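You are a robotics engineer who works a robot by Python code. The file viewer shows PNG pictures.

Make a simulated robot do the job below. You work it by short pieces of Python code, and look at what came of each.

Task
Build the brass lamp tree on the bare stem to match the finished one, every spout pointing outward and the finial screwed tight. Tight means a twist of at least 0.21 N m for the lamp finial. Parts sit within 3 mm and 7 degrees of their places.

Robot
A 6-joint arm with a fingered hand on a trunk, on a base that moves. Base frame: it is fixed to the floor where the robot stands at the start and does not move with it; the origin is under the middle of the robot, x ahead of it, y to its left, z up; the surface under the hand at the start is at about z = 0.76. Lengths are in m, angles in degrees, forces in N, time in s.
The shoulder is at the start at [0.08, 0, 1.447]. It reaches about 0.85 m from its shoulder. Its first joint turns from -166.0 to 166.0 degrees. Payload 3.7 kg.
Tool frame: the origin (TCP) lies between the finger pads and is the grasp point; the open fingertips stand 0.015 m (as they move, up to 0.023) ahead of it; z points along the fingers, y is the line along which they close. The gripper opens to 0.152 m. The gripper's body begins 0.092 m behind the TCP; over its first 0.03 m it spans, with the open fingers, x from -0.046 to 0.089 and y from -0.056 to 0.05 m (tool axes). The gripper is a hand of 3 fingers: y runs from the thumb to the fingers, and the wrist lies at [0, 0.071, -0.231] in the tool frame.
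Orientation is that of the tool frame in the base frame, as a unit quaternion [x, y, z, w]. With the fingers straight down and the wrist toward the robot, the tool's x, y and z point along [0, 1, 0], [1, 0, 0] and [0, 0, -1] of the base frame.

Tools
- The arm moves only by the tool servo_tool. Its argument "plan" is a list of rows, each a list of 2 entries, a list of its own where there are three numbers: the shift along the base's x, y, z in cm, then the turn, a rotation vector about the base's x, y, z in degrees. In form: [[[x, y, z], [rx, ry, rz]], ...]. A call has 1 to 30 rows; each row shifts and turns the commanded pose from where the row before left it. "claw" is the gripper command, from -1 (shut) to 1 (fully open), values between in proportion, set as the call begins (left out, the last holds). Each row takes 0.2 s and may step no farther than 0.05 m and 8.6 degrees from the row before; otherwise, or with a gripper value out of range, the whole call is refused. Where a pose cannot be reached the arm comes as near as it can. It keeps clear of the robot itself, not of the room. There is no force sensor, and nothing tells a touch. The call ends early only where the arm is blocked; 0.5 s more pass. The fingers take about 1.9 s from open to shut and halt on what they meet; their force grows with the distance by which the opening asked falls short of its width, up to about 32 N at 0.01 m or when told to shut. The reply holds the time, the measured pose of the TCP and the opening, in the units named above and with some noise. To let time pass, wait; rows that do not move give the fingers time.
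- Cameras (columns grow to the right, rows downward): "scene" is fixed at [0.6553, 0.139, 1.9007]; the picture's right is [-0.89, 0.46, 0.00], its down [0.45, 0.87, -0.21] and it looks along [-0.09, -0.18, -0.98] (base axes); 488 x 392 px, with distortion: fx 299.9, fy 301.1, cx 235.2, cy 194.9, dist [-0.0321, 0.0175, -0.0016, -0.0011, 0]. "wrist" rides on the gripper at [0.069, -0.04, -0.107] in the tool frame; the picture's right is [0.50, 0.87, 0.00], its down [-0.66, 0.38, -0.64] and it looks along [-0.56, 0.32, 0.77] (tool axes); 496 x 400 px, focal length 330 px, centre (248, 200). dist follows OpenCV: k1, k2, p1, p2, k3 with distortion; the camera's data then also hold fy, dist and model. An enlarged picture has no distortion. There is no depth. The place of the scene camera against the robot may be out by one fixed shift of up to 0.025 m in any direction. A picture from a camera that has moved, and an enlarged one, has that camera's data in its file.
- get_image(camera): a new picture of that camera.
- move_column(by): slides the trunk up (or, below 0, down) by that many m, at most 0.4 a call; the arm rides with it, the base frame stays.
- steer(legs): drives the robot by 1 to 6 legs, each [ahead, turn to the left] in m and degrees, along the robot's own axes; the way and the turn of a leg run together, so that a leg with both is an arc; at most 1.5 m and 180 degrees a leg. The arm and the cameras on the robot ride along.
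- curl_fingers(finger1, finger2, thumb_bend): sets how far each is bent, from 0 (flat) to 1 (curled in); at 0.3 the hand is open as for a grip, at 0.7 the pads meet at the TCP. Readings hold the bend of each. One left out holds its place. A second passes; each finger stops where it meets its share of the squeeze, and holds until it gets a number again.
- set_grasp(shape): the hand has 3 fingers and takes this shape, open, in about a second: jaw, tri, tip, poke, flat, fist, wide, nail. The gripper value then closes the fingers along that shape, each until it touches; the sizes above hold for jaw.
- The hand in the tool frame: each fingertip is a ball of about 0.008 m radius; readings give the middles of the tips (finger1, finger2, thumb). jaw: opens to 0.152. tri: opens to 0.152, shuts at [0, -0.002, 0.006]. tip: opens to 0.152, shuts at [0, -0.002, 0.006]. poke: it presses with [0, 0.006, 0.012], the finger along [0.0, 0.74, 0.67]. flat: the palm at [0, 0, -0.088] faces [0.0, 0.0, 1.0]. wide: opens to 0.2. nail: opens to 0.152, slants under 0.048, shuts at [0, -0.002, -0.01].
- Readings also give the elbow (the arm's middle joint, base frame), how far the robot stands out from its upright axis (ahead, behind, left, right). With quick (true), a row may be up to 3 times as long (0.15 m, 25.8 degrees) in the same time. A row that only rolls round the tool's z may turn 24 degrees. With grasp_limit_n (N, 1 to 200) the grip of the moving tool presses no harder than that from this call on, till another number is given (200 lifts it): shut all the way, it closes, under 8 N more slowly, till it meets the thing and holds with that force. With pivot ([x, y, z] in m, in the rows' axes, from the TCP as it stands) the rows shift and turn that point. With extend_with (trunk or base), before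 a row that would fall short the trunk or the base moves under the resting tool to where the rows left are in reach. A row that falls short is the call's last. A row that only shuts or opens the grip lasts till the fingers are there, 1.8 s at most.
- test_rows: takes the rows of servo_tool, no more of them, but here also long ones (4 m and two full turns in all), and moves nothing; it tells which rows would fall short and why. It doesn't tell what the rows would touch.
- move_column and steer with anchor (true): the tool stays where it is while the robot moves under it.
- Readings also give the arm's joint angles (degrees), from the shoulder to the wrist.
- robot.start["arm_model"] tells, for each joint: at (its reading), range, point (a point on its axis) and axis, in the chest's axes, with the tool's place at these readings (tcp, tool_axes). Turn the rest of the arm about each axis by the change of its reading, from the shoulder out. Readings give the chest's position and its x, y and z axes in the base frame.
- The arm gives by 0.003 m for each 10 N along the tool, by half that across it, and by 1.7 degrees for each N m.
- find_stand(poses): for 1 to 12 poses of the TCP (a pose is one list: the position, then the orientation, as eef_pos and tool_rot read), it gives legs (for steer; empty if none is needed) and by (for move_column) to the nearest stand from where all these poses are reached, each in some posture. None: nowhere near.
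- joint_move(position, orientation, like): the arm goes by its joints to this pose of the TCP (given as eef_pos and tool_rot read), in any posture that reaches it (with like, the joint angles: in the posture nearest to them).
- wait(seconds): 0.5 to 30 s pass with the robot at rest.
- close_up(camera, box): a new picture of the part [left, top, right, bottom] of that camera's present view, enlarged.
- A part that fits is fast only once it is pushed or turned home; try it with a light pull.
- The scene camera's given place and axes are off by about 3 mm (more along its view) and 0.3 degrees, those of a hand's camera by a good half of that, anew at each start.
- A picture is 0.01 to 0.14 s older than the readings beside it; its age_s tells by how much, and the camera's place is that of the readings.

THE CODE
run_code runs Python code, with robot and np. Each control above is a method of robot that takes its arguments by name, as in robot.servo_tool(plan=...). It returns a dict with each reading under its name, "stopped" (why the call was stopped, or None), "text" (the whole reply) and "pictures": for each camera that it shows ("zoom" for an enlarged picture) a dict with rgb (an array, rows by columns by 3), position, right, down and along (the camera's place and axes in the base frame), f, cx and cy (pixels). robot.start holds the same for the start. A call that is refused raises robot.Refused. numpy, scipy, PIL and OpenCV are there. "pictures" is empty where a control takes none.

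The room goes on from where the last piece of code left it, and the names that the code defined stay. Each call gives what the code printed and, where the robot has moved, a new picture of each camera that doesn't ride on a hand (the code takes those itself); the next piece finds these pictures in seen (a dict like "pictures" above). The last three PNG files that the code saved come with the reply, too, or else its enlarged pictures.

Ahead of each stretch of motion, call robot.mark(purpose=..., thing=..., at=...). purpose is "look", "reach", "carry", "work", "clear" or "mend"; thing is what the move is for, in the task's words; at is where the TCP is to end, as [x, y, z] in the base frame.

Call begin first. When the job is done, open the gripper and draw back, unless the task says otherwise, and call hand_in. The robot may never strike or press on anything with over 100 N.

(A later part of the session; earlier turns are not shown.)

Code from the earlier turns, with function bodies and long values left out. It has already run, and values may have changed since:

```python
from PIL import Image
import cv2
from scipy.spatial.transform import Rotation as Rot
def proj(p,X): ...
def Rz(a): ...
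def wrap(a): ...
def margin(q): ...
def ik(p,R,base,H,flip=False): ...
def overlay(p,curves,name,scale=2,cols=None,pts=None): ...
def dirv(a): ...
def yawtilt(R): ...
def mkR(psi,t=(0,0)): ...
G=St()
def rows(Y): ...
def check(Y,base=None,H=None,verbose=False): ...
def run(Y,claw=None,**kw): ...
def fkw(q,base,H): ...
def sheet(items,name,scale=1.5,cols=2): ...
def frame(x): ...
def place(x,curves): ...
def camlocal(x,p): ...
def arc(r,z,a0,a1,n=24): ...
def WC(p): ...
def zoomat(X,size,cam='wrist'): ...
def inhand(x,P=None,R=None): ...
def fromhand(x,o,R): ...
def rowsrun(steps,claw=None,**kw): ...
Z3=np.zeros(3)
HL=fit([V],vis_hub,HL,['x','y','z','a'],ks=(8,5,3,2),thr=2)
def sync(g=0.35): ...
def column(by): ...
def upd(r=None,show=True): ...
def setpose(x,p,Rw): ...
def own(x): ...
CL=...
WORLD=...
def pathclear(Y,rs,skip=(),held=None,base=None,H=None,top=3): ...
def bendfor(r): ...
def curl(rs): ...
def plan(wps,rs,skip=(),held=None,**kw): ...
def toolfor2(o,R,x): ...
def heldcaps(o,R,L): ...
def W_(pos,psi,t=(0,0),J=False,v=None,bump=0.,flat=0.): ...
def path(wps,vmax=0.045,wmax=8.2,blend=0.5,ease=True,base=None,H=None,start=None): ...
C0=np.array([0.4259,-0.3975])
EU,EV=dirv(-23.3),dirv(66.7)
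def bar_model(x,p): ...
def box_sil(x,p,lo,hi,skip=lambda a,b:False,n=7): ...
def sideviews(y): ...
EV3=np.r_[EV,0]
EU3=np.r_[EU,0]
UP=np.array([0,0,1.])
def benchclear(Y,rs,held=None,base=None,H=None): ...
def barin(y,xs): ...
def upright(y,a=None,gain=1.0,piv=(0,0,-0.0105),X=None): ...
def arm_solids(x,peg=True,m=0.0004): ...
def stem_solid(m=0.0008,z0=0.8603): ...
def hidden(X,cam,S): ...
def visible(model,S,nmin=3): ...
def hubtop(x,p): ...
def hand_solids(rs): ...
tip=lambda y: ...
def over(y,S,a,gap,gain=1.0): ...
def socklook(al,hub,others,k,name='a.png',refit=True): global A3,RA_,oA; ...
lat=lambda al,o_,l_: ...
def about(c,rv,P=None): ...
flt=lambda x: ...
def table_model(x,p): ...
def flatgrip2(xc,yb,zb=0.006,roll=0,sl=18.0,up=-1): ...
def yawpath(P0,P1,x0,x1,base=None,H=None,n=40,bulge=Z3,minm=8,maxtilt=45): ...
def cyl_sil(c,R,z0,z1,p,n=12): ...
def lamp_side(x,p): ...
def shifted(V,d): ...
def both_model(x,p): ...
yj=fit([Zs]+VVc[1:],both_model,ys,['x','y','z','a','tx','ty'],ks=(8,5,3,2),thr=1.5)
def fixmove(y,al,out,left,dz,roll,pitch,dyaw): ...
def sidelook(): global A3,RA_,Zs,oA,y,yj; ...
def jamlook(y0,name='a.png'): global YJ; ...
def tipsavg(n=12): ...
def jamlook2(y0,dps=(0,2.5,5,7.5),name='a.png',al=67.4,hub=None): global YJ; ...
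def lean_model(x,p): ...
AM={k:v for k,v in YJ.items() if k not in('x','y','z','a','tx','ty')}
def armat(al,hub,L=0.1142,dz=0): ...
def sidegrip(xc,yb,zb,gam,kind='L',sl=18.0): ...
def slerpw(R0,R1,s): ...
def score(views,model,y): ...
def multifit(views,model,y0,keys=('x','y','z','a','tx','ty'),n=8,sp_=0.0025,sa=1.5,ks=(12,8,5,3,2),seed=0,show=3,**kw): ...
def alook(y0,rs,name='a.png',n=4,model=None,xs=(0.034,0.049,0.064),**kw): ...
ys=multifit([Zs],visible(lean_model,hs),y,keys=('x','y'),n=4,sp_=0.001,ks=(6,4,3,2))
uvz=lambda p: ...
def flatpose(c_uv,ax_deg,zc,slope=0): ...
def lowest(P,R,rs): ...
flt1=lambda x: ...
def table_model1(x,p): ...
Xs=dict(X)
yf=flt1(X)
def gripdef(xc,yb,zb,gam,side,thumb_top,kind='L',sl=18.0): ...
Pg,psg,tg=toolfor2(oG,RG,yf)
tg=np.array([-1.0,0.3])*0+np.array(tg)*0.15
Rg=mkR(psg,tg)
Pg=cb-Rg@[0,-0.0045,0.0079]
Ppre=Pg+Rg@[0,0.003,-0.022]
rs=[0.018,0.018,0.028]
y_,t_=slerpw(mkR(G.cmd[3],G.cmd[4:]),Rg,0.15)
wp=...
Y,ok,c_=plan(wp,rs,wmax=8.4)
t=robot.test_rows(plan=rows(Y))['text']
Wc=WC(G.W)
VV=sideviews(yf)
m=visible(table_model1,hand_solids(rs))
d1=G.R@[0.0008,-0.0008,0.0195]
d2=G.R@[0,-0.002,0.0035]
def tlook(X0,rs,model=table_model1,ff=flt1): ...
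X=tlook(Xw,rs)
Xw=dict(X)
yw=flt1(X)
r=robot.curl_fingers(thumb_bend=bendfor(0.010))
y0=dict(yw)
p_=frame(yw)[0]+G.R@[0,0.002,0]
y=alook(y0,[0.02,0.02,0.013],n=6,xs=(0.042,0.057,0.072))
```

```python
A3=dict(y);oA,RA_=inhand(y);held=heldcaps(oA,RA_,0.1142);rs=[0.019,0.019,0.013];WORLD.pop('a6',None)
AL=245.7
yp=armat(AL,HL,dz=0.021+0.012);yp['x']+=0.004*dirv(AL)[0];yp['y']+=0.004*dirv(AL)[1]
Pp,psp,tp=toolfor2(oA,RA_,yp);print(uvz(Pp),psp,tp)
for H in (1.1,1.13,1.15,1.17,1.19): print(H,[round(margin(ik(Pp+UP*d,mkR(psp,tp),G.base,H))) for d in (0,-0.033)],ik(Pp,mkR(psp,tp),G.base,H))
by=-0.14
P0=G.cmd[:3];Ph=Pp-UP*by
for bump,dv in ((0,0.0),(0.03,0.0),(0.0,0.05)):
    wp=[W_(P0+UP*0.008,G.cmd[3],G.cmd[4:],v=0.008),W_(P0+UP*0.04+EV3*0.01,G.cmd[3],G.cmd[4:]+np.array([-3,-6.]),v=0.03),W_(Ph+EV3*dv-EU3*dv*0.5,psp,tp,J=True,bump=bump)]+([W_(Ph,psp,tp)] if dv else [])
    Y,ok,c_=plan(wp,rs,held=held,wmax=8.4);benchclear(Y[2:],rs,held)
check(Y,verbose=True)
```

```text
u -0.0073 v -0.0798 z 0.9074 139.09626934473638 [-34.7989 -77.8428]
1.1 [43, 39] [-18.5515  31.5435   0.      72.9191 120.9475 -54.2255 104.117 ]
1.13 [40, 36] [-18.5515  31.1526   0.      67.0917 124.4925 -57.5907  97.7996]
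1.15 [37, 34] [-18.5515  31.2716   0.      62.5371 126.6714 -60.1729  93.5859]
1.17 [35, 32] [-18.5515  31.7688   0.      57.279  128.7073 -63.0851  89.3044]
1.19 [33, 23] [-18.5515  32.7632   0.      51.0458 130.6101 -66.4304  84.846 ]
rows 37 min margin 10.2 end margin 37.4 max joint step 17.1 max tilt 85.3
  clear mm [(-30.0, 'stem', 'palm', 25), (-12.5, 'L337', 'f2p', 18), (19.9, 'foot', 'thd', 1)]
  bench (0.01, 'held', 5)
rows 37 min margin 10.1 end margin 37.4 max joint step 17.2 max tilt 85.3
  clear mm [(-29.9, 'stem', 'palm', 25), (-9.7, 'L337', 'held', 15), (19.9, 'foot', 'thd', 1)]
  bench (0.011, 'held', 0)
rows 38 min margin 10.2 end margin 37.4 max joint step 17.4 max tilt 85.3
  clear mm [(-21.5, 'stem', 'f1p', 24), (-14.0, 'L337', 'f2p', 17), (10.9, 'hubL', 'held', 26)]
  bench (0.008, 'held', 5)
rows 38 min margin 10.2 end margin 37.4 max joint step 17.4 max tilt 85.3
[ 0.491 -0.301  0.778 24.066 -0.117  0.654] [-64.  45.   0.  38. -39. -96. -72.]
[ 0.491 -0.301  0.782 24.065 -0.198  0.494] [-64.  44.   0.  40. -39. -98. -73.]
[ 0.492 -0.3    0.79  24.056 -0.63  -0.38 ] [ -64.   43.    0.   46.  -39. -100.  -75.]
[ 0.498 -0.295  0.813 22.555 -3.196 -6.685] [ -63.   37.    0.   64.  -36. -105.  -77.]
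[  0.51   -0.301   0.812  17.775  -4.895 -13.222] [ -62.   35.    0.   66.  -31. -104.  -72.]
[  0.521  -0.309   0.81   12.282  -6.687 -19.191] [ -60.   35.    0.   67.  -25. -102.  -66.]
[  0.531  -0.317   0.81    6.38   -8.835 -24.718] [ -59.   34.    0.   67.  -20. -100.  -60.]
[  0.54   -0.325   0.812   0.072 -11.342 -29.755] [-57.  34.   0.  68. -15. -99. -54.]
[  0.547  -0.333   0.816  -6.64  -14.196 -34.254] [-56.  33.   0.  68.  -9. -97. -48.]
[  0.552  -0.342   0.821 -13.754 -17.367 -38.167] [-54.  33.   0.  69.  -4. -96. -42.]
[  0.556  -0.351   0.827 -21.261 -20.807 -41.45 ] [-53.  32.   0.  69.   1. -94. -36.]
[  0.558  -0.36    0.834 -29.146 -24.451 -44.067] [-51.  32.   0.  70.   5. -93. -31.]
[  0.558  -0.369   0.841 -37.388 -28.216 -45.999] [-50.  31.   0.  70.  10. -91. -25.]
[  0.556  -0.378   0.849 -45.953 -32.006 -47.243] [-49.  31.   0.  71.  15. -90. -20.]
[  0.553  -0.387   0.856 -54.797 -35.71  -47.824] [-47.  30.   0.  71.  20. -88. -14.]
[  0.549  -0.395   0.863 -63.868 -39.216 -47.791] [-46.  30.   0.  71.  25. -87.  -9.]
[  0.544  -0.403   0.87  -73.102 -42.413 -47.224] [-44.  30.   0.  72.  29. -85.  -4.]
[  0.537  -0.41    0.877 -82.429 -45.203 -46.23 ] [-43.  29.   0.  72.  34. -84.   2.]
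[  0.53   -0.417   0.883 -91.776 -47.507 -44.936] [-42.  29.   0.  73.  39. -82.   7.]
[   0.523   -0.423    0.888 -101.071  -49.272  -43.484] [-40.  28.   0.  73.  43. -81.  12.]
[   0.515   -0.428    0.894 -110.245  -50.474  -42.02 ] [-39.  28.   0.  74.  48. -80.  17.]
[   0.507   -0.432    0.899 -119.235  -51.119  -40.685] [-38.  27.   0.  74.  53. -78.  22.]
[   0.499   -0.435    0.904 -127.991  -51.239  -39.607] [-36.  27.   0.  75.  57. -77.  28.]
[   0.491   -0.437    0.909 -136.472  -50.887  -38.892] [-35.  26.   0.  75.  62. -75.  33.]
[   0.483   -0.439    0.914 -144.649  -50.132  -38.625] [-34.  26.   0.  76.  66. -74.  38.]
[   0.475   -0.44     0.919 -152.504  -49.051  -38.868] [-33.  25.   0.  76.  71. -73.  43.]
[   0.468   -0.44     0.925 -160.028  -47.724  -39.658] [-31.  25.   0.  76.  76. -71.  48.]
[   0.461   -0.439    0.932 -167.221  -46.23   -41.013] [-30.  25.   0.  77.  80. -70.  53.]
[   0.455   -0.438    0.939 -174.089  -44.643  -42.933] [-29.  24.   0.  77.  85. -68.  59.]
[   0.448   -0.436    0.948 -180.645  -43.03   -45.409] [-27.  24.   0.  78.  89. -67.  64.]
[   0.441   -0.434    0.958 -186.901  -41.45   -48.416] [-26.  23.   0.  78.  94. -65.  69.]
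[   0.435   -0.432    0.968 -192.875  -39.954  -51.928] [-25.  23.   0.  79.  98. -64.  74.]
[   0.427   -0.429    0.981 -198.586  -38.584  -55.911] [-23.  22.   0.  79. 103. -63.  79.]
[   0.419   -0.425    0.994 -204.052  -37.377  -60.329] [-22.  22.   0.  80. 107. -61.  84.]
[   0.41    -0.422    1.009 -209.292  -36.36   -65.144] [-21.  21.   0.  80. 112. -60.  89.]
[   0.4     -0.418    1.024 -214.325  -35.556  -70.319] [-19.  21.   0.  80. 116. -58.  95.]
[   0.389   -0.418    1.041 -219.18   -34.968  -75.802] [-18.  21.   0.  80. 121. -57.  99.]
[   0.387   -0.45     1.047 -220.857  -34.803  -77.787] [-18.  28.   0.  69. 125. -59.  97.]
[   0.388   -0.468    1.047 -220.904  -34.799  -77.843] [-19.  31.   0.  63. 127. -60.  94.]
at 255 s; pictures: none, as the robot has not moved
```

```python
from scipy.interpolate import PchipInterpolator as PI
def LP(u,v,z): return np.r_[C0+EU*u+EV*v,z]
def orient_path(x0,x1,n=25,base=None,H=None):
    base=base or G.base;H=H or G.H
    qa=ik(x0[:3],mkR(x0[3],x0[4:]),base,H);qb=ik(x1[:3],mkR(x1[3],x1[4:]),base,H);Z=[];ps=x0[3]
    for a in np.linspace(0,1,n):
        p,R=fkw(qa+(qb-qa)*a,base,H);y,t=yawtilt(R);ps+=wrap(y-ps);Z.append(np.r_[p,ps,t])
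    return np.array(Z)
x0=np.r_[P0+UP*0.03+EV3*0.008,G.cmd[3],G.cmd[4:]+np.array([-3,-6.])];x1=np.r_[Ph,psp,tp]
Z=orient_path(x0,x1);s=np.linspace(0,1,len(Z));print(uvz(x0[:3]),uvz(Ph))
def route(keys):
    f=PI([k[0] for k in keys],np.array([k[1] for k in keys]));return [W_(P0+UP*0.008,G.cmd[3],G.cmd[4:],v=0.008)]+[W_(f(a),z[3],z[4:]) for a,z in zip(s,Z)]
for keys in ([(0,x0[:3]),(0.2,LP(0.05,0.14,0.87)),(0.45,LP(0.06,0.12,0.98)),(0.7,LP(0.03,0.05,1.075)),(0.88,LP(0.0,-0.035,1.085)),(1,Ph)],
             [(0,x0[:3]),(0.2,LP(0.04,0.15,0.86)),(0.45,LP(0.03,0.16,0.95)),(0.7,LP(-0.01,0.11,1.03)),(0.88,LP(-0.03,0.0,1.06)),(1,Ph)],
             [(0,x0[:3]),(0.2,LP(0.04,0.15,0.86)),(0.45,LP(0.02,0.15,0.94)),(0.7,LP(-0.03,0.10,1.02)),(0.88,LP(-0.04,-0.01,1.05)),(1,Ph)]):
    Y,ok,c_=plan(route(keys),rs,held=held,wmax=8.4,blend=0.4);benchclear(Y[3:],rs,held);pathclear(Y[4:],rs,(),held,top=4)
```

```text
u 0.0216 v 0.1219 z 0.8080 u -0.0073 v -0.0798 z 1.0474
rows 37 min margin -1.9 end margin 37.4 max joint step 16.9 max tilt 85.3
  clear mm [(2.2, 'stem', 'held', 31), (19.8, 'foot', 'thd', 1), (29.7, 'cup5', 'held', 7)]
  bench (0.025, 'held', 0)
  clear mm [(2.2, 'stem', 'held', 27), (29.7, 'cup5', 'held', 3), (61.6, 'foot', 'thd', 1), (74.3, 'L337', 'held', 8)]
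rows 37 min margin -1.0 end margin 37.4 max joint step 17.1 max tilt 85.3
  clear mm [(-1.3, 'stem', 'held', 35), (19.8, 'foot', 'thd', 1), (20.5, 'cup5', 'held', 7)]
  bench (0.025, 'held', 0)
  clear mm [(-1.3, 'stem', 'held', 31), (20.5, 'cup5', 'held', 3), (60.9, 'foot', 'thd', 1), (82.4, 'L157', 'thp', 1)]
rows 37 min margin -0.5 end margin 37.4 max joint step 17.2 max tilt 85.3
  clear mm [(1.1, 'stem', 'held', 35), (19.8, 'foot', 'thd', 1), (20.5, 'cup5', 'held', 7)]
  bench (0.025, 'held', 0)
  clear mm [(1.1, 'stem', 'held', 31), (20.5, 'cup5', 'held', 3), (61.9, 'foot', 'thd', 1), (83.0, 'L157', 'thp', 1)]
at 255 s; pictures: none, as the robot has not moved
```

```python
x0=np.r_[P0+UP*0.025+EV3*0.006,G.cmd[3],G.cmd[4:]+np.array([-3,-6.])];Z=orient_path(x0,x1)
for keys in ([(0,x0[:3]),(0.2,LP(0.05,0.135,0.828)),(0.45,LP(0.04,0.14,0.91)),(0.7,LP(-0.01,0.10,1.03)),(0.88,LP(-0.04,-0.035,1.07)),(1,Ph)],
             [(0,x0[:3]),(0.2,LP(0.05,0.135,0.83)),(0.45,LP(0.04,0.135,0.92)),(0.68,LP(-0.01,0.085,1.04)),(0.86,LP(-0.035,-0.04,1.078)),(1,Ph)]):
    Y,ok,c_=plan(route(keys),rs,held=held,wmax=8.4,blend=0.4);benchclear(Y[3:],rs,held);pathclear(Y[4:],rs,(),held,top=4)
print([round(margin(ik(y_[:3],mkR(y_[3],y_[4:]),G.base,G.H))) for y_ in Y])
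Yc=np.array([np.r_[Ph+UP*by*a,psp,tp] for a in np.linspace(0,1,15)]);pathclear(Yc,rs,(),held,H=G.H+by,top=5)
```

```text
rows 36 min margin 8.1 end margin 37.4 max joint step 12.3 max tilt 85.3
  clear mm [(8.9, 'stem', 'held', 35), (16.2, 'cup5', 'held', 9), (19.8, 'foot', 'thd', 1)]
  bench (0.013, 'held', 2)
  clear mm [(8.9, 'stem', 'held', 31), (16.2, 'cup5', 'held', 5), (43.4, 'sleeve', 'held', 7), (47.5, 'foot', 'thd', 1)]
rows 36 min margin 7.5 end margin 37.4 max joint step 12.4 max tilt 85.3
  clear mm [(9.7, 'stem', 'held', 36), (16.8, 'cup5', 'held', 9), (19.8, 'foot', 'thd', 1)]
  bench (0.014, 'held', 2)
  clear mm [(9.7, 'stem', 'held', 32), (16.8, 'cup5', 'held', 5), (45.6, 'sleeve', 'held', 6), (47.9, 'foot', 'thd', 1)]
[19, 17, 14, 11, 10, 9, 9, 8, 8, 8, 8, 8, 8, 8, 9, 10, 11, 12, 14, 15, 16, 18, 20, 22, 25, 27, 29, 33, 37, 40, 44, 47, 51, 54, 48, 41, 37]
  clear mm [(7.0, 'hubL', 'held', 14), (9.3, 'stem', 'held', 1), (15.0, 'L157', 'f2p', 14), (17.2, 'L337', 'held', 14), (41.3, 'foot', 'held', 14)]
at 255 s; pictures: none, as the robot has not moved
```

```python
robot.mark(purpose='carry',thing='long arm',at=[float(v) for v in Pp])
Y1=path([W_(P0+UP*0.006,G.cmd[3],G.cmd[4:],v=0.008),W_(x0[:3],x0[3],x0[4:],v=0.02)]);r=run(Y1);sync()
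y=alook(fromhand(A3,oA,RA_),rs,n=4,xs=(0.042,0.057,0.072))
```

```text
t=255.8 P=[ 0.4912 -0.2962  0.8007] psi=24.0 tilt=[-3.1 -5.3] w=0.0133 H=1.289 q=[-63, 36, 0, 61, -37, -103, -78]
  lag mm/deg [-2.2  0.1 -2. ] [-0.05  0.07  0.07]
   (168, 432) {'x': 0.539, 'y': -0.3321, 'z': 0.7949, 'a': 133.5, 'tx': 51.6, 'ty': -64.2}
   (131, 436) {'x': 0.5383, 'y': -0.3308, 'z': 0.7976, 'a': 134.6, 'tx': 55.4, 'ty': -66.9}
moved mm [ 0.9 -2.6 -4.5] deg [-2.5  4.4 -1.7] own [-82.05   6.74] a 133.5
[[-0.0161 -0.001   0.008 ]
 [-0.0004 -0.0004  0.0086]
 [ 0.0154  0.0003  0.0091]] [[0.0172, 0.0094, 0.007], [-0.017, 0.01, 0.0054], [0.0003, -0.013, 0.0054]]
at 256 s; pictures: scene, a.png
```

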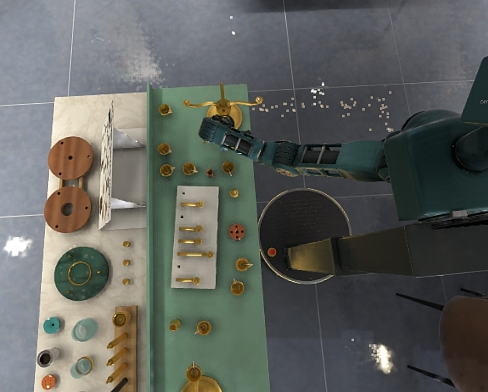

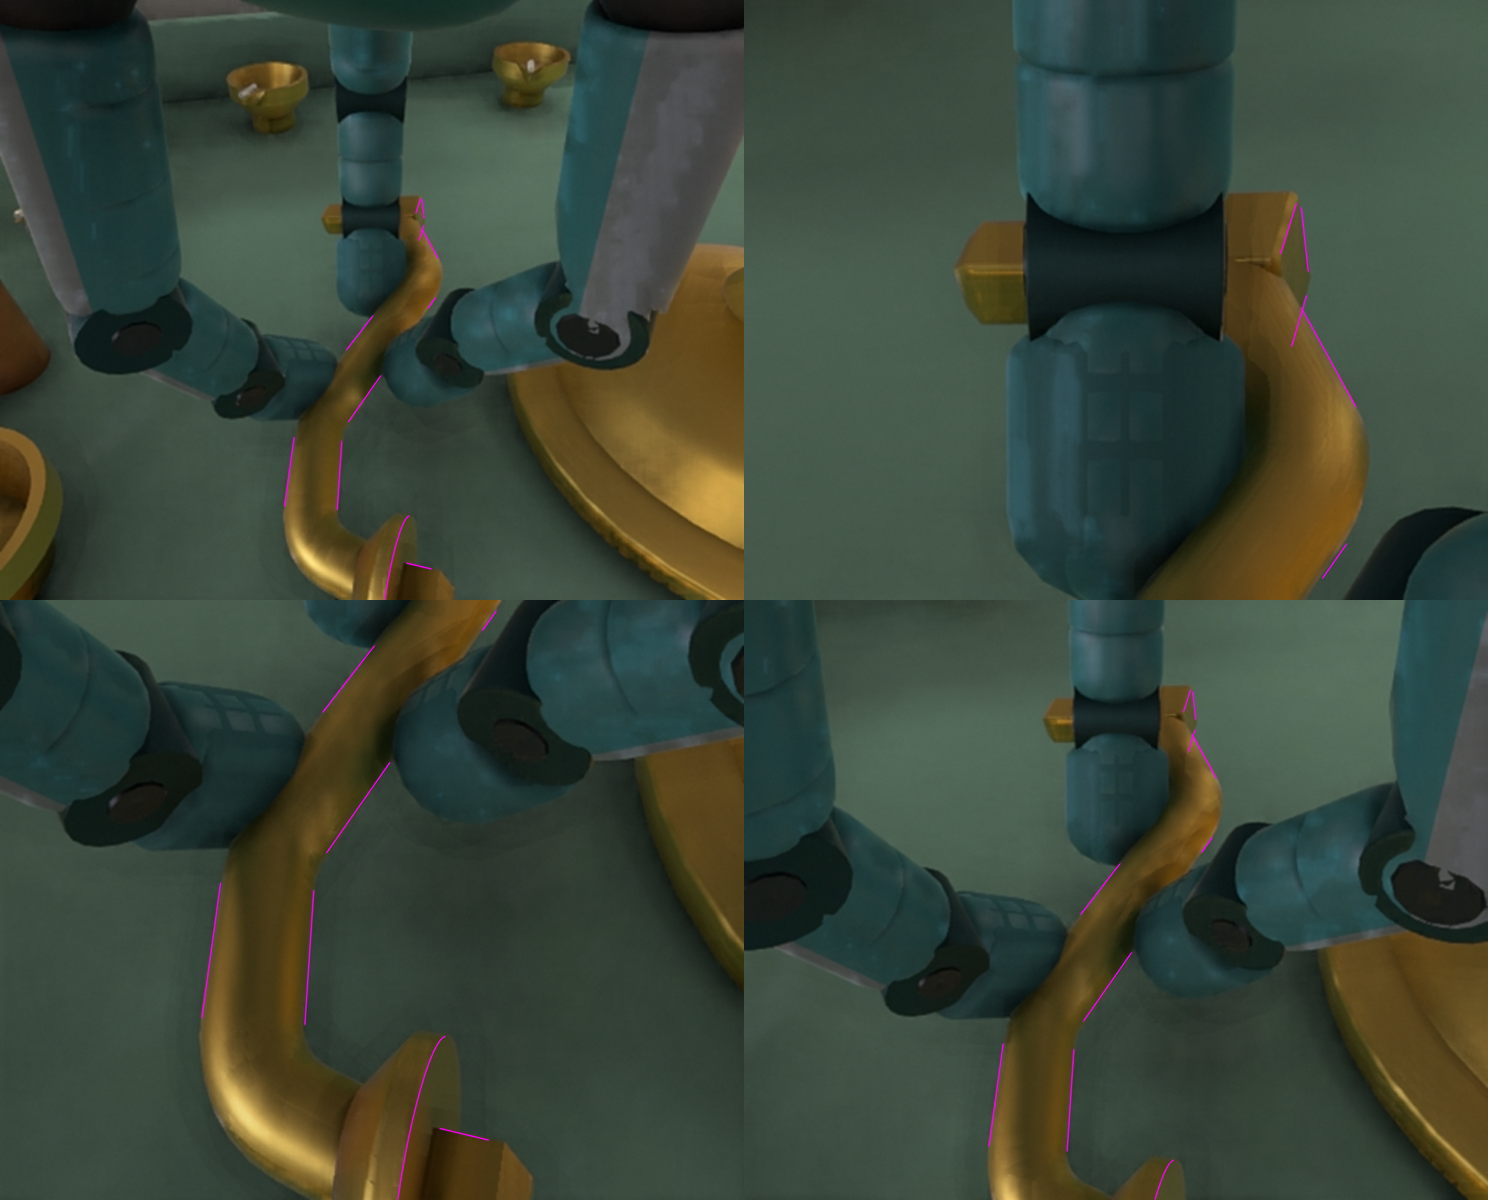

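```python
_mc={}
def tealmask(V):
    k=id(V['rgb'])
    if k not in _mc:
        if len(_mc)>40: _mc.clear()
        im=cv2.GaussianBlur(V['rgb'].astype(np.float32),(0,0),1.2);R_,G_,B_=im[...,0],im[...,1],im[...,2]
        m=((B_>0.92*G_)&(B_>1.25*R_+2)).astype(np.uint8);m=cv2.morphologyEx(m,cv2.MORPH_OPEN,np.ones((3,3),np.uint8));m=cv2.morphologyEx(m,cv2.MORPH_CLOSE,np.ones((9,9),np.uint8))
        _mc[k]=(V['rgb'],cv2.dilate(m,np.ones((7,7),np.uint8)))
    return _mc[k][1]
def masked(model,S=None,nmin=3):
    def m(x,p):
        cs=model(x,p);cv=model(dict(x,**x['vis']),p) if 'vis' in x else cs;out=[]
        if not len(cv): return []
        key=(id(p),tuple(np.round(np.concatenate(cv).sum(0),9)))
        if key not in m.cache:
            M=tealmask(p);ks=[]
            for c in cv:
                q=np.round(proj(p,c)).astype(int);ins=(q[:,0]>3)&(q[:,1]>3)&(q[:,0]<M.shape[1]-4)&(q[:,1]<M.shape[0]-4)
                k=ins.copy();k[ins]=M[q[ins,1],q[ins,0]]==0
                if S: k&=~hidden(c,np.array(p['position']),S)
                ks.append(k)
            m.cache[key]=ks
        for c,k in zip(cs,m.cache[key]):
            e=np.flatnonzero(np.diff(np.r_[0,k,0]));out+=[c[a:b] for a,b in zip(e[::2],e[1::2]) if b-a>=nmin]
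        return out
    m.cache={};return m
def thin_solids(rs,dr=0.004): return [(k,a,b,r_-dr) for k,a,b,r_ in hand_solids(rs)]
def full_model(x,p):
    """all visible edges of head, peg, pin, dish rim and the bar's outline, without those the bar hides"""
    hw=0.006;pw=0.004;L=x['L'];xv=dict(x,**x['vis']) if 'vis' in x else x
    def parts(x):
        cs=box_sil(x,p,(-hw,-hw,0),(hw,hw,0.016),lambda A,B: True,10)
        if x.get('peg',1): cs+=box_sil(x,p,(-pw,-pw,-0.018),(pw,pw,-0.0005),lambda A,B: abs(A[2]-B[2])<1e-6,12)
        cs+=box_sil(x,p,(L-0.0035,-0.0035,0.0345),(L+0.0035,0.0035,0.0411),lambda A,B: abs(A[2]-B[2])<1e-6,5)
        c=camlocal(x,p)-[L,0,0];az=np.degrees(np.arctan2(c[1],c[0]))
        cs+=[np.array([L,0,0])+arc(x['Rd'],0.034,az-88,az+88,26),np.array([L,0,0])+arc(x['Rd'],0.034,az+92,az+268,26)]
        return cs
    cs=parts(x);cv=parts(xv) if xv is not x else cs;cam=camlocal(xv,p);c=CL['L' if L>0.1 else 'S'];P=np.c_[c[:,0],0*c[:,0],c[:,1]]
    S=[('c',P[i],P[i+1],0.0063) for i in range(len(P)-1)]+[('b',Z3,np.eye(3),np.array([-.0057,-.0057,0.0003]),np.array([.0057,.0057,0.0157])),('b',Z3,np.eye(3),np.array([L-.0032,-.0032,0.034]),np.array([L+.0032,.0032,0.043]))]
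    out=[]
    for i,(a,b) in enumerate(zip(cs,cv)):
        k=~hidden(b,cam,S)
        if i==len(cs)-1 and cam[2]<0.036: continue
        e=np.flatnonzero(np.diff(np.r_[0,k,0]));out+=[a[s:t] for s,t in zip(e[::2],e[1::2]) if t-s>=3]
    return place(x,out)+bar_model(x,p)
def alook(y0,rs,name='a.png',n=4,xs=None,extra=(),S=(),**kw):
    xs=xs or ((0.042,0.057,0.072) if y0['L']>0.1 else (0.019,0.031,0.043))
    Wc=WC(G.W);VV=sideviews(y0) if y0['L']>0.1 else shortviews(y0);m=masked(full_model,thin_solids(rs)+list(S))
    y=multifit([Wc]+VV+list(extra),m,dict(y0),n=n,sp_=0.001,sa=0.8,ks=(8,5,3,2),show=2,**kw)
    print('moved mm',((frame(y)[0]-frame(y0)[0])*1e3).round(1),'deg',Rot.from_matrix(frame(y)[1]@frame(y0)[1].T).as_rotvec(degrees=True).round(1),'own',own(y),'a',round(y['a'],1));print(barin(y,xs),G.last['fingertips'])
    sheet([(Wc,m(y,Wc))]+[(V,m(y,V)) for V in VV],name,scale=1.5);return y
y=alook(y,rs,n=6)
```

```text
(146, 239) {'x': 0.5387, 'y': -0.3317, 'z': 0.7949, 'a': 133.3, 'tx': 51.2, 'ty': -63.3}
   (141, 237) {'x': 0.5383, 'y': -0.3314, 'z': 0.7945, 'a': 133.0, 'tx': 49.7, 'ty': -61.4}
moved mm [-0.3  0.4  0. ] deg [-0.3  1.   0.1] own [-81.13   6.14] a 133.3
[[-0.0158 -0.0011  0.0074]
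 [-0.     -0.0006  0.0079]
 [ 0.0157  0.      0.0085]] [[0.0172, 0.0094, 0.007], [-0.017, 0.01, 0.0054], [0.0003, -0.013, 0.0054]]
at 256 s; pictures: a.png
```

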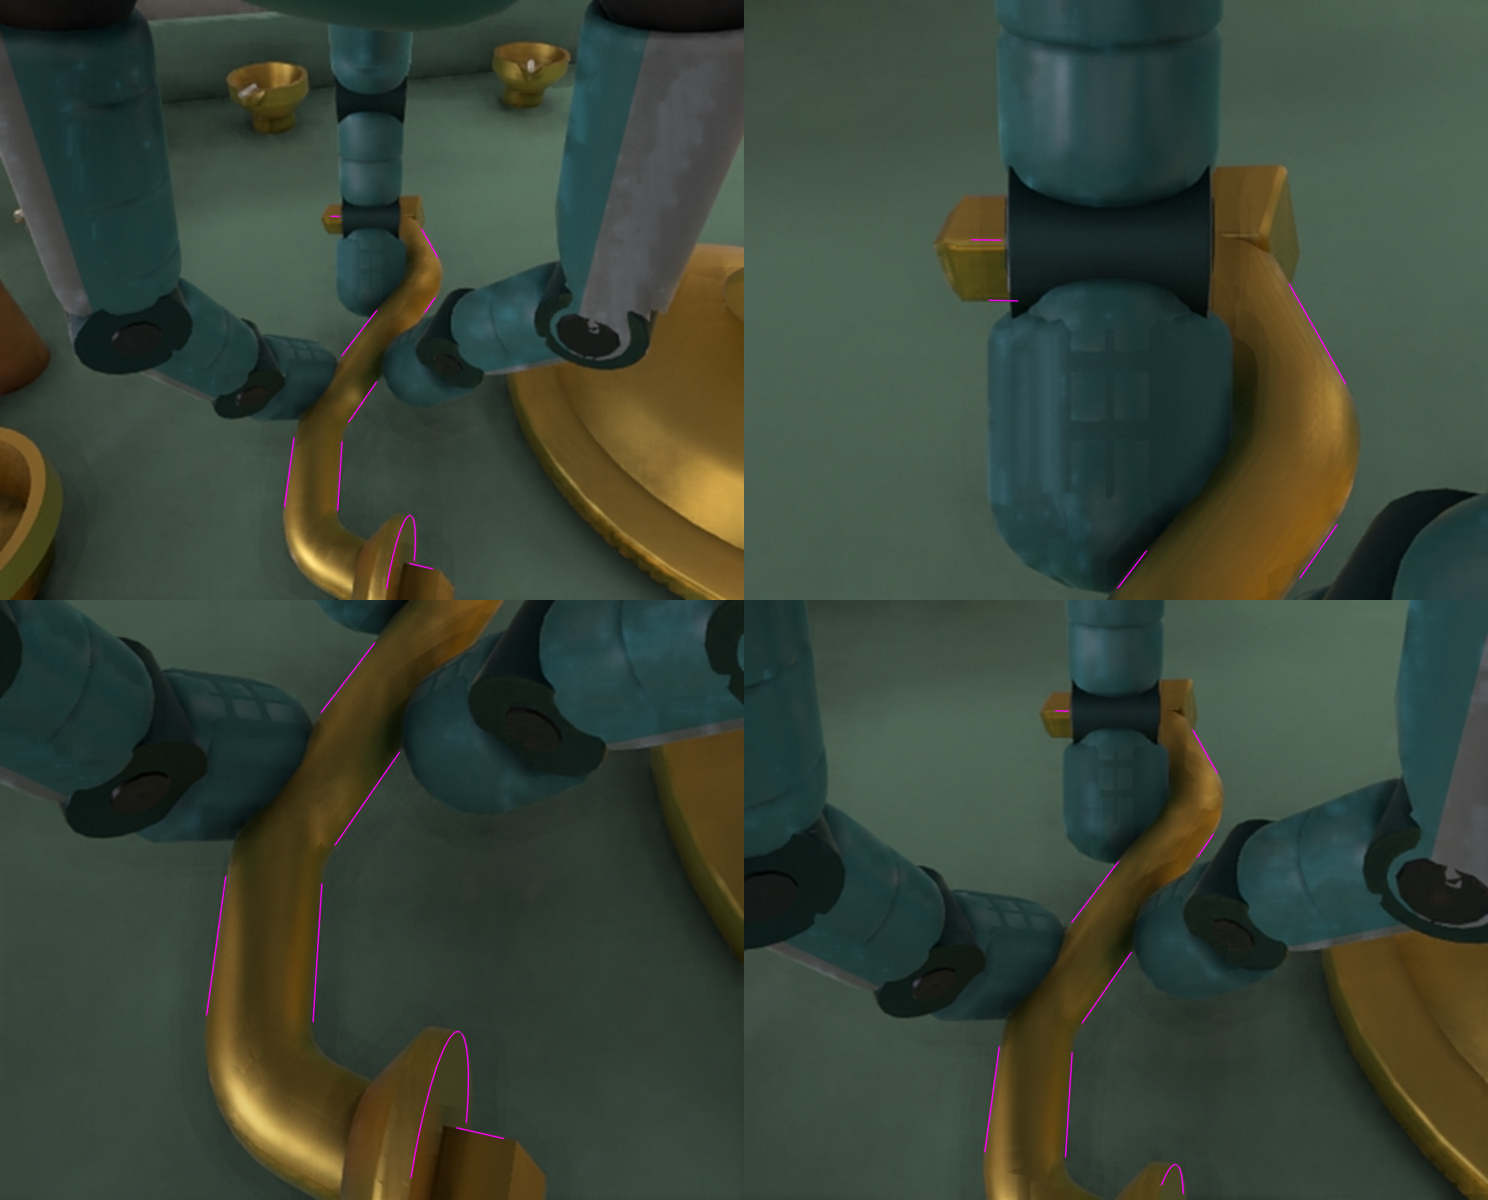

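```python
V=sideviews(y)[0]
cs=box_sil(y,V,(-.006,-.006,0),(.006,.006,0.016),lambda A,B: True,10);print([(c[0].round(4).tolist(),c[-1].round(4).tolist(),len(c)) for c in cs])
print(CL['L'])
sheet([(V,place(y,cs)),(V,full_model(y,V))],'a.png');Image.fromarray(tealmask(V)[::-1,::-1]*255).save('b.png')
```

```text
[]
[[0.005  0.0106]
 [0.0284 0.0237]
 [0.0825 0.0061]
 [0.108  0.0123]
 [0.113  0.025 ]
 [0.114  0.029 ]]
at 256 s; pictures: a.png, b.png
```

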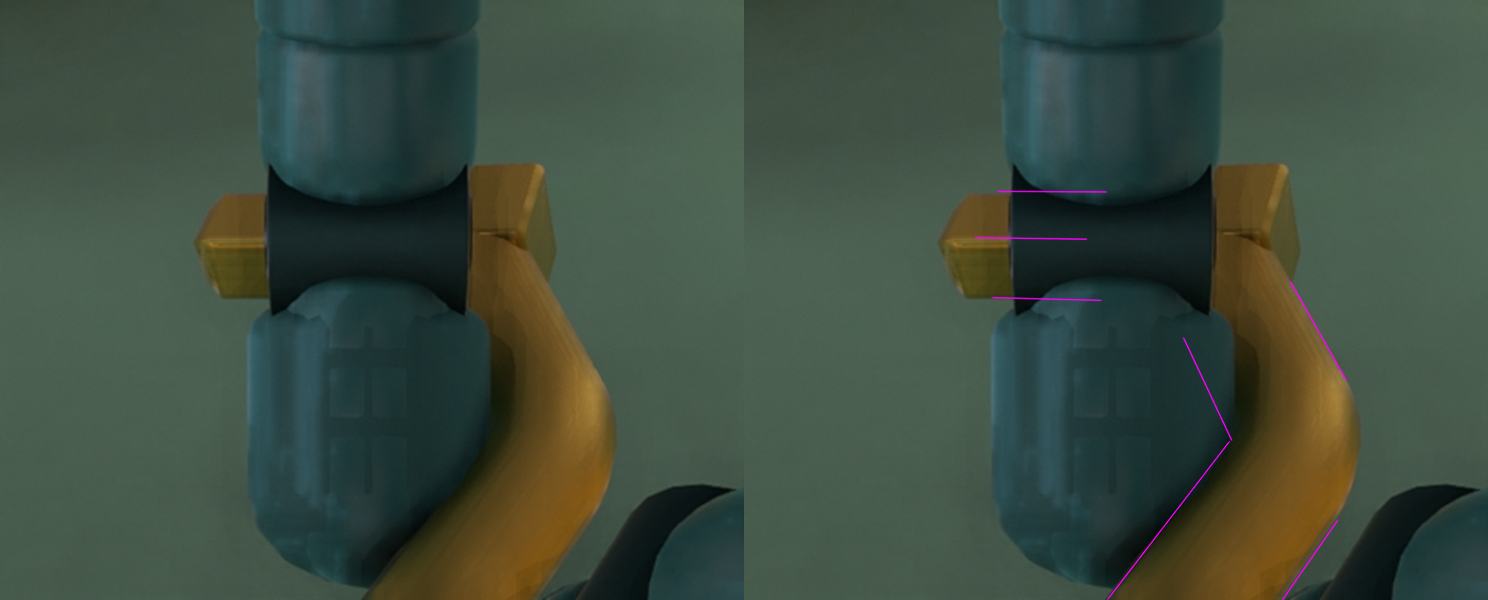

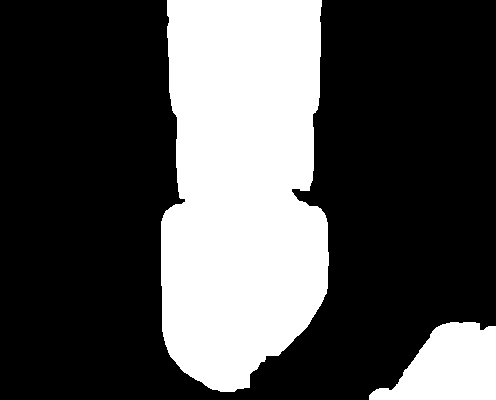

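```python
def full_model(x,p):
    hw=0.0058;pw=0.0038;L=x['L'];xv=dict(x,**x['vis']) if 'vis' in x else x
    def parts(x):
        cs=box_sil(x,p,(-hw,-hw,0.0002),(hw,hw,0.0158),lambda A,B: False,10)
        if x.get('peg',1): cs+=box_sil(x,p,(-pw,-pw,-0.0195),(pw,pw,0.001),lambda A,B: abs(A[2]-B[2])<1e-6,14)
        cs+=box_sil(x,p,(L-0.0034,-0.0034,0.0345),(L+0.0034,0.0034,0.0411),lambda A,B: abs(A[2]-B[2])<1e-6,5)
        c=camlocal(x,p)-[L,0,0];az=np.degrees(np.arctan2(c[1],c[0]))
        cs+=[np.array([L,0,0])+arc(x['Rd'],0.034,az-88,az+88,26),np.array([L,0,0])+arc(x['Rd'],0.034,az+92,az+268,26)]
        return cs
    cs=parts(x);cv=parts(xv) if xv is not x else cs;cam=camlocal(xv,p);c=CL['L' if L>0.1 else 'S'];P=np.c_[c[:,0],0*c[:,0],c[:,1]];P[0]=P[0]+(P[1]-P[0])*0.2
    S=[('c',P[i],P[i+1],0.0061) for i in range(len(P)-1)]+[('b',Z3,np.eye(3),np.array([-.0056,-.0056,0.0004]),np.array([.0056,.0056,0.0156])),('b',Z3,np.eye(3),np.array([L-.0031,-.0031,0.034]),np.array([L+.0031,.0031,0.043])),('b',Z3,np.eye(3),np.array([-.0036,-.0036,-0.02]),np.array([.0036,.0036,0]))]
    out=[]
    for i,(a,b) in enumerate(zip(cs,cv)):
        k=~hidden(b,cam,S)
        if i==len(cs)-1 and cam[2]<0.036: continue
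        e=np.flatnonzero(np.diff(np.r_[0,k,0]));out+=[a[s:t] for s,t in zip(e[::2],e[1::2]) if t-s>=3]
    return place(x,out)+bar_model(x,p)
y=alook(y,rs,n=6)
```

```text
(187, 320) {'x': 0.5386, 'y': -0.332, 'z': 0.7944, 'a': 132.8, 'tx': 51.1, 'ty': -63.3}
   (186, 333) {'x': 0.5391, 'y': -0.3327, 'z': 0.7938, 'a': 133.5, 'tx': 48.2, 'ty': -61.7}
moved mm [-0.2 -0.2 -0.5] deg [ 0.4  0.2 -0.1] own [-81.21   5.52] a 132.8
[[-0.0158 -0.0013  0.0075]
 [-0.0001 -0.0007  0.008 ]
 [ 0.0157 -0.0001  0.0084]] [[0.0172, 0.0094, 0.007], [-0.017, 0.01, 0.0054], [0.0003, -0.013, 0.0054]]
at 256 s; pictures: a.png
```

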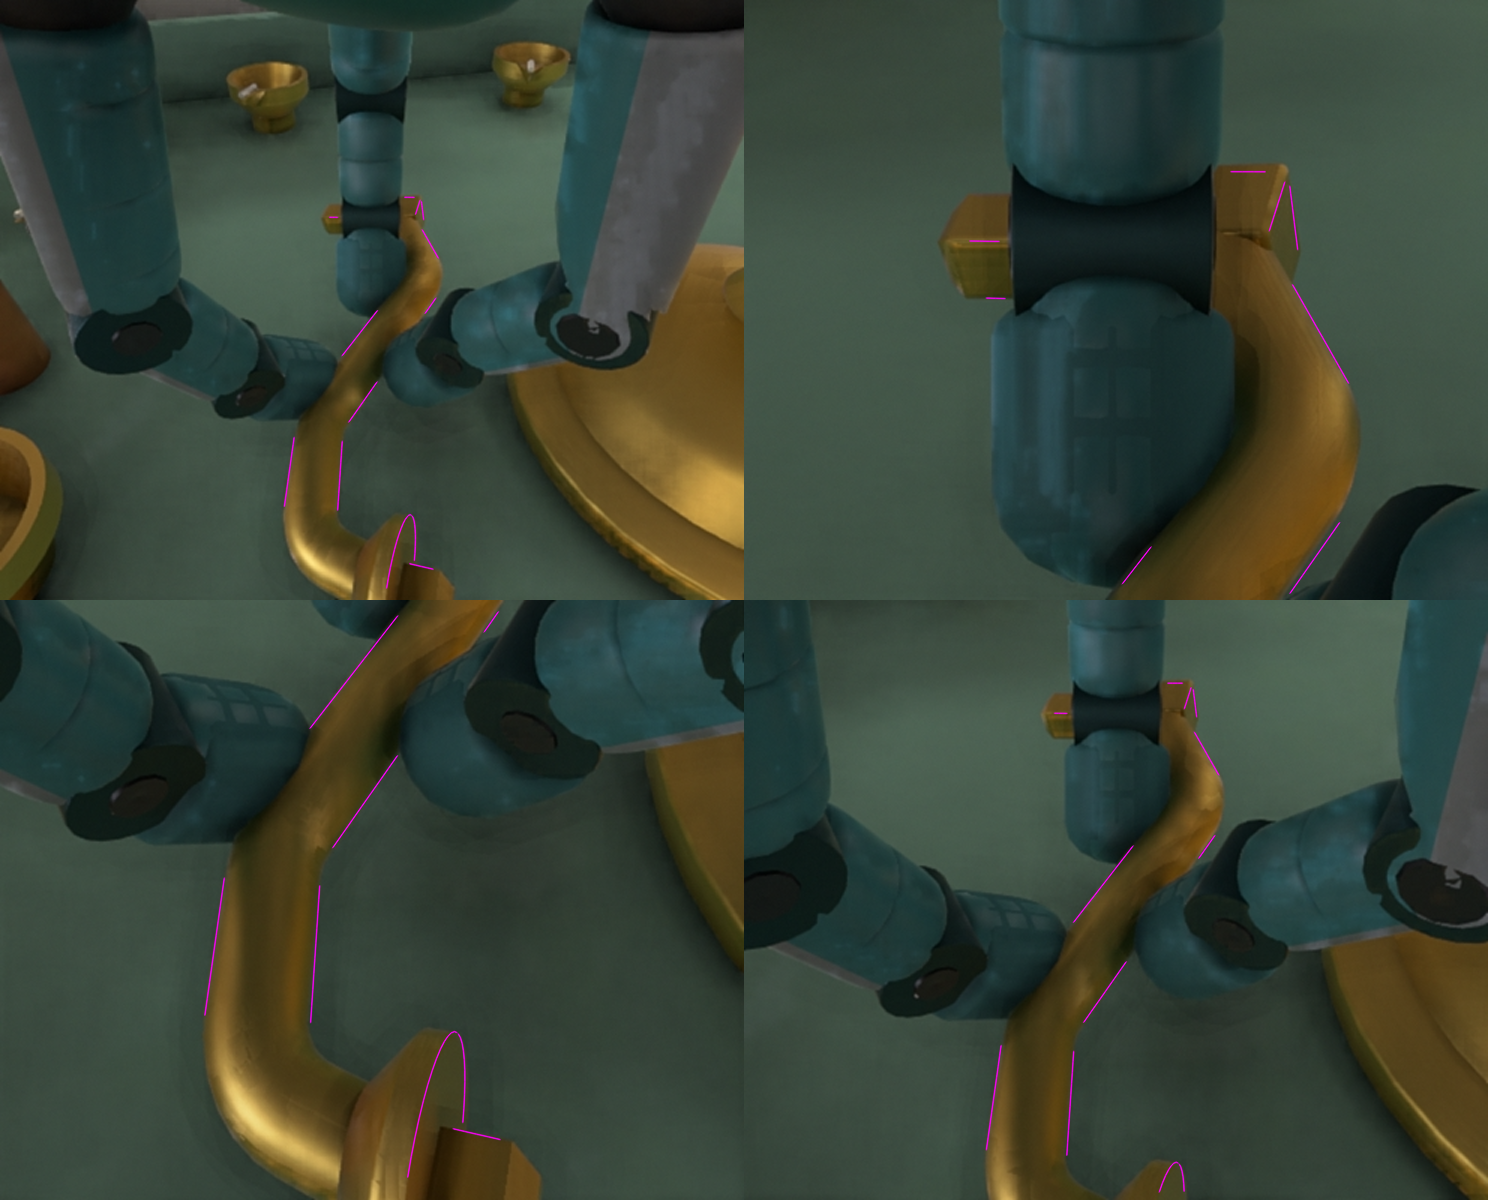

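```python
A3=dict(y);oA,RA_=inhand(y);held=heldcaps(oA,RA_,0.1142)
Pp,psp,tp=toolfor2(oA,RA_,yp);Ph=Pp-UP*by;x1=np.r_[Ph,psp,tp];x0=G.cmd.copy();Z=orient_path(x0,x1)
keys=[(0,x0[:3]),(0.2,LP(0.05,0.135,0.832)),(0.45,LP(0.04,0.135,0.92)),(0.68,LP(-0.01,0.085,1.04)),(0.86,LP(-0.035,-0.04,1.08)),(1,Ph)]
Y,ok,c_=plan(route(keys)[2:],rs,held=held,wmax=8.4,blend=0.4);benchclear(Y[1:],rs,held)
t=robot.test_rows(plan=rows(Y)[:30])['text'];print(t)
assert ok and c_>6 and 'every row' in t
r=run(Y);sync()
y0=fromhand(A3,oA,RA_);Zs=zoomat(frame(y0)[0]+frame(y0)[1]@[0.055,0,0.01],0.2,'scene')
y=alook(y0,rs,n=6)
Image.fromarray(overlay(Zs,both_model(y,Zs),None,2)).save('b.png')
```

```text
rows 35 min margin 7.4 end margin 46.9 max joint step 8.1 max tilt 79.3
  clear mm [(9.6, 'stem', 'held', 35), (18.9, 'cup5', 'held', 7), (38.0, 'foot', 'thd', 1)]
  bench (0.016, 'held', 2)
every row is in reach
fingertips at the last pose, as now bent (base frame): [[0.371, -0.446, 1.072], [0.385, -0.416, 1.064], [0.39, -0.431, 1.087]]
t=263.8 P=[ 0.384  -0.4695  1.0491] psi=-218.4 tilt=[-30.6 -73.3] w=0.0137 H=1.289 q=[-18, 32, 0, 66, 118, -60, 101]
  lag mm/deg [-0.7 -0.7  0.6] [-0.18 -0.52 -0.05]
   (187, 324) {'x': 0.4156, 'y': -0.4211, 'z': 1.0337, 'a': -114.3, 'tx': -2.1, 'ty': -5.0}
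   (187, 324) {'x': 0.4156, 'y': -0.4211, 'z': 1.0337, 'a': -114.2, 'tx': -2.1, 'ty': -5.0}
moved mm [ 0.6 -0.3 -0.1] deg [-2.  -4.9  0.3] own [5.45 0.11] a -114.3
[[-0.0156 -0.0008  0.0067]
 [ 0.0001 -0.0003  0.0077]
 [ 0.0159  0.0003  0.0086]] [[0.0172, 0.0094, 0.007], [-0.0171, 0.01, 0.0068], [0.0003, -0.013, 0.0054]]
at 264 s; pictures: scene, a.png, b.png
```

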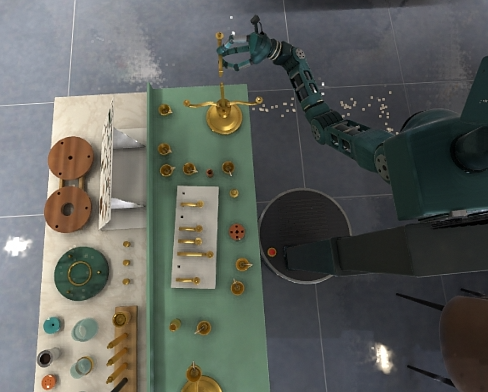

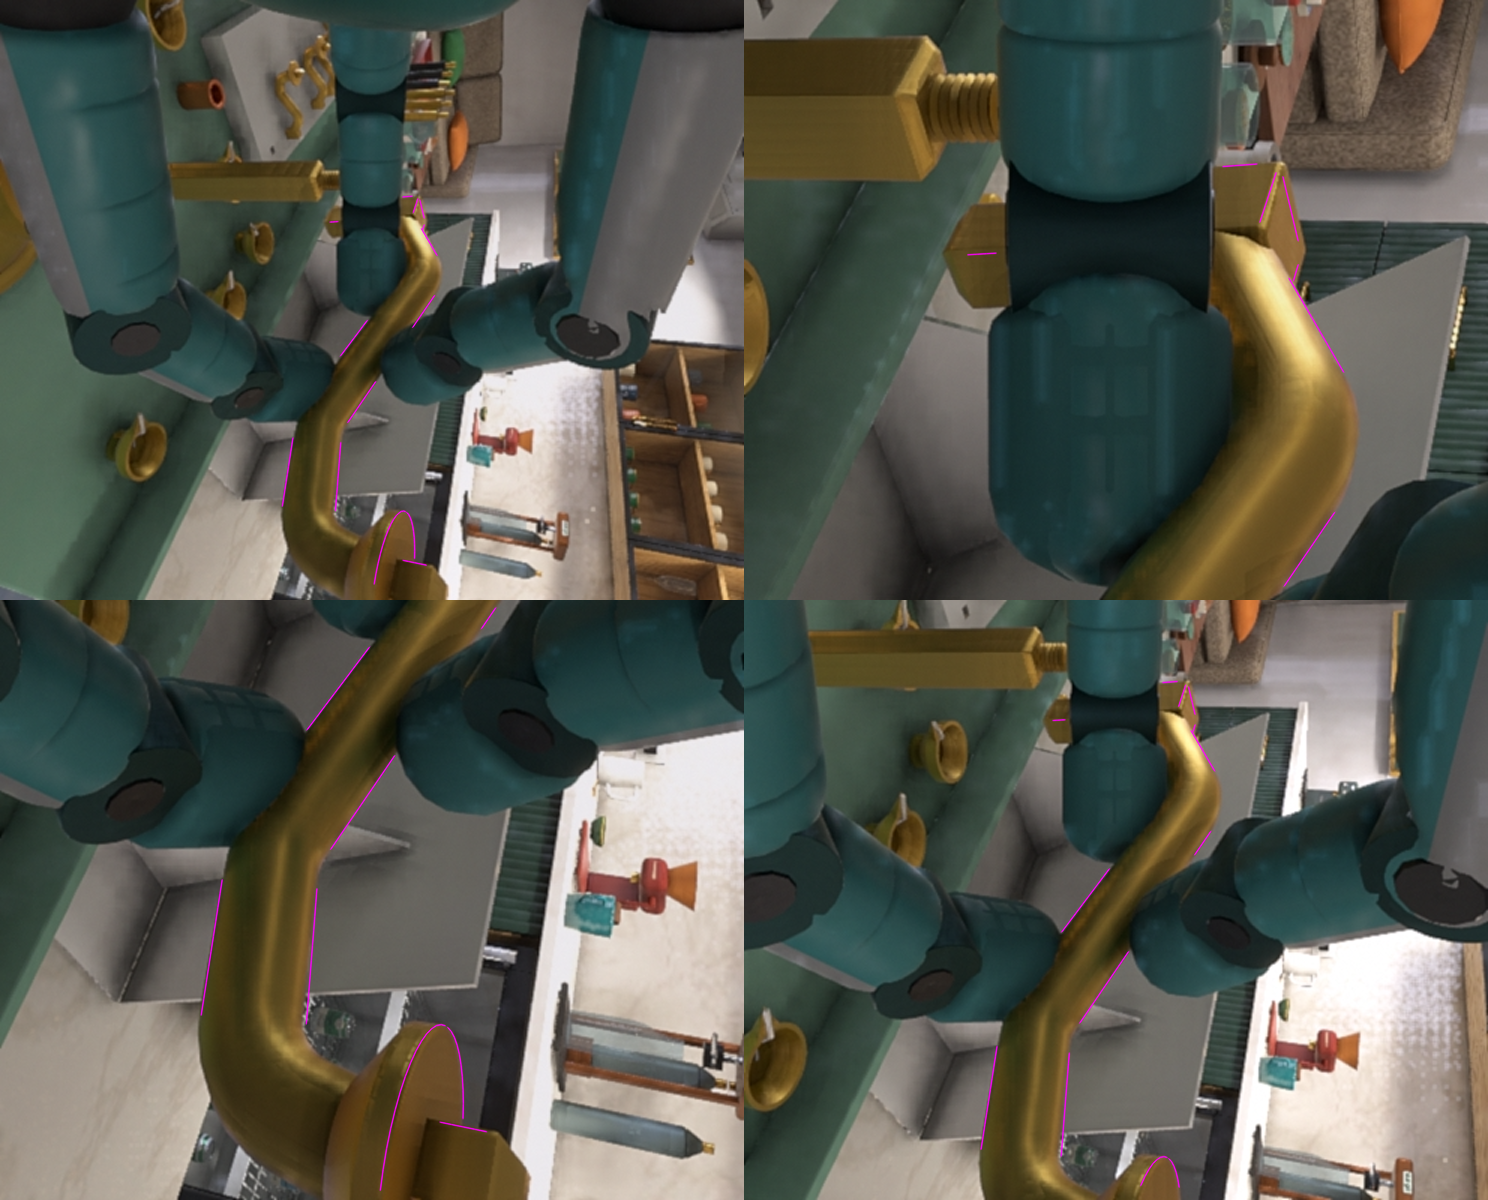

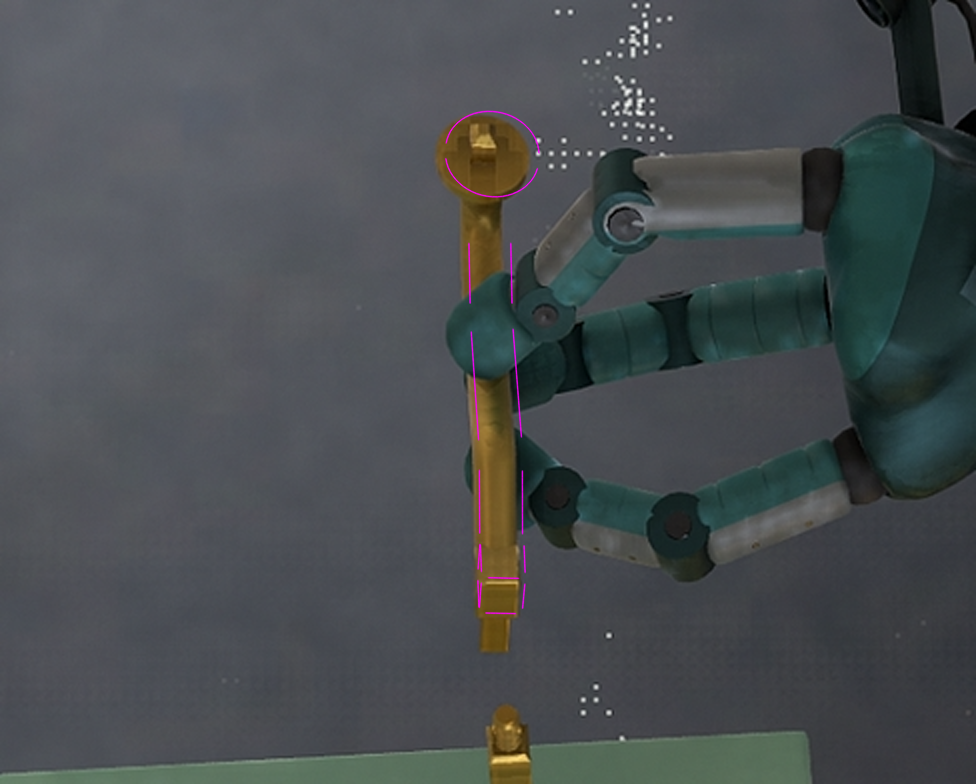

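```python
def pose5(x):
    """pose by own roll and pitch"""
    R=Rz(x['a'])@Rot.from_rotvec([x['ro'],x['pi'],0],degrees=True).as_matrix();return setpose(dict(AM,L=x.get('L',0.1142),**x.get('par',{})),np.array([x['x'],x['y'],x['z']]),R)
def joint_model(x,p):
    y={k:x[k] for k in x if k!='vis'}
    if p['position'][2]>1.8:
        y['x']+=x['dx'];y['y']+=x['dy']
    if 'vis' in x:
        v=dict(x['vis'])
        if p['position'][2]>1.8: v['x']=v['x']+v['dx'];v['y']=v['y']+v['dy']
        y['vis']=v
    return full_model(y,p)
Wc=WC(G.W);VV=sideviews(y);Zs=zoomat(frame(y)[0]+frame(y)[1]@[0.055,0,0.01],0.17,'scene')
m=masked(joint_model,thin_solids(rs))
yj=multifit([Wc]+VV+[Zs,Zs],m,dict(y,dx=0.001,dy=-0.0005),keys=('x','y','z','a','tx','ty','dx','dy'),n=1,ks=(8,5,3,2))
print(own(yj),yj['a'],yj['dx'],yj['dy'],barin(yj,[0.042,0.057,0.072]))
ys=multifit([Zs],masked(full_model,thin_solids(rs)),dict(y,x=y['x']+0.001,y=y['y']-0.0005),keys=('x','y','a','tx','ty'),n=5,sp_=0.0007,ks=(8,5,3,2),prior={'tx':3,'ty':3});print(own(ys),ys['a'])
sheet([(Zs,m(yj,Zs)),(VV[0],m(yj,VV[0])),(VV[1],m(yj,VV[1])),(Zs,full_model(ys,Zs))],'a.png',scale=1.7)
```

```text
Traceback (most recent call last):
  File "code245", line 15, in <module>
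    yj=multifit([Wc]+VV+[Zs,Zs],m,dict(y,dx=0.001,dy=-0.0005),keys=('x','y','z','a','tx','ty','dx','dy'),n=1,ks=(8,5,3,2))
  File "code219", line 24, in multifit
    return res[0][1]
           ~~~^^^
IndexError: list index out of range
at 264 s; pictures: 919_zoom.png, 920_zoom.png, 921_zoom.png
```

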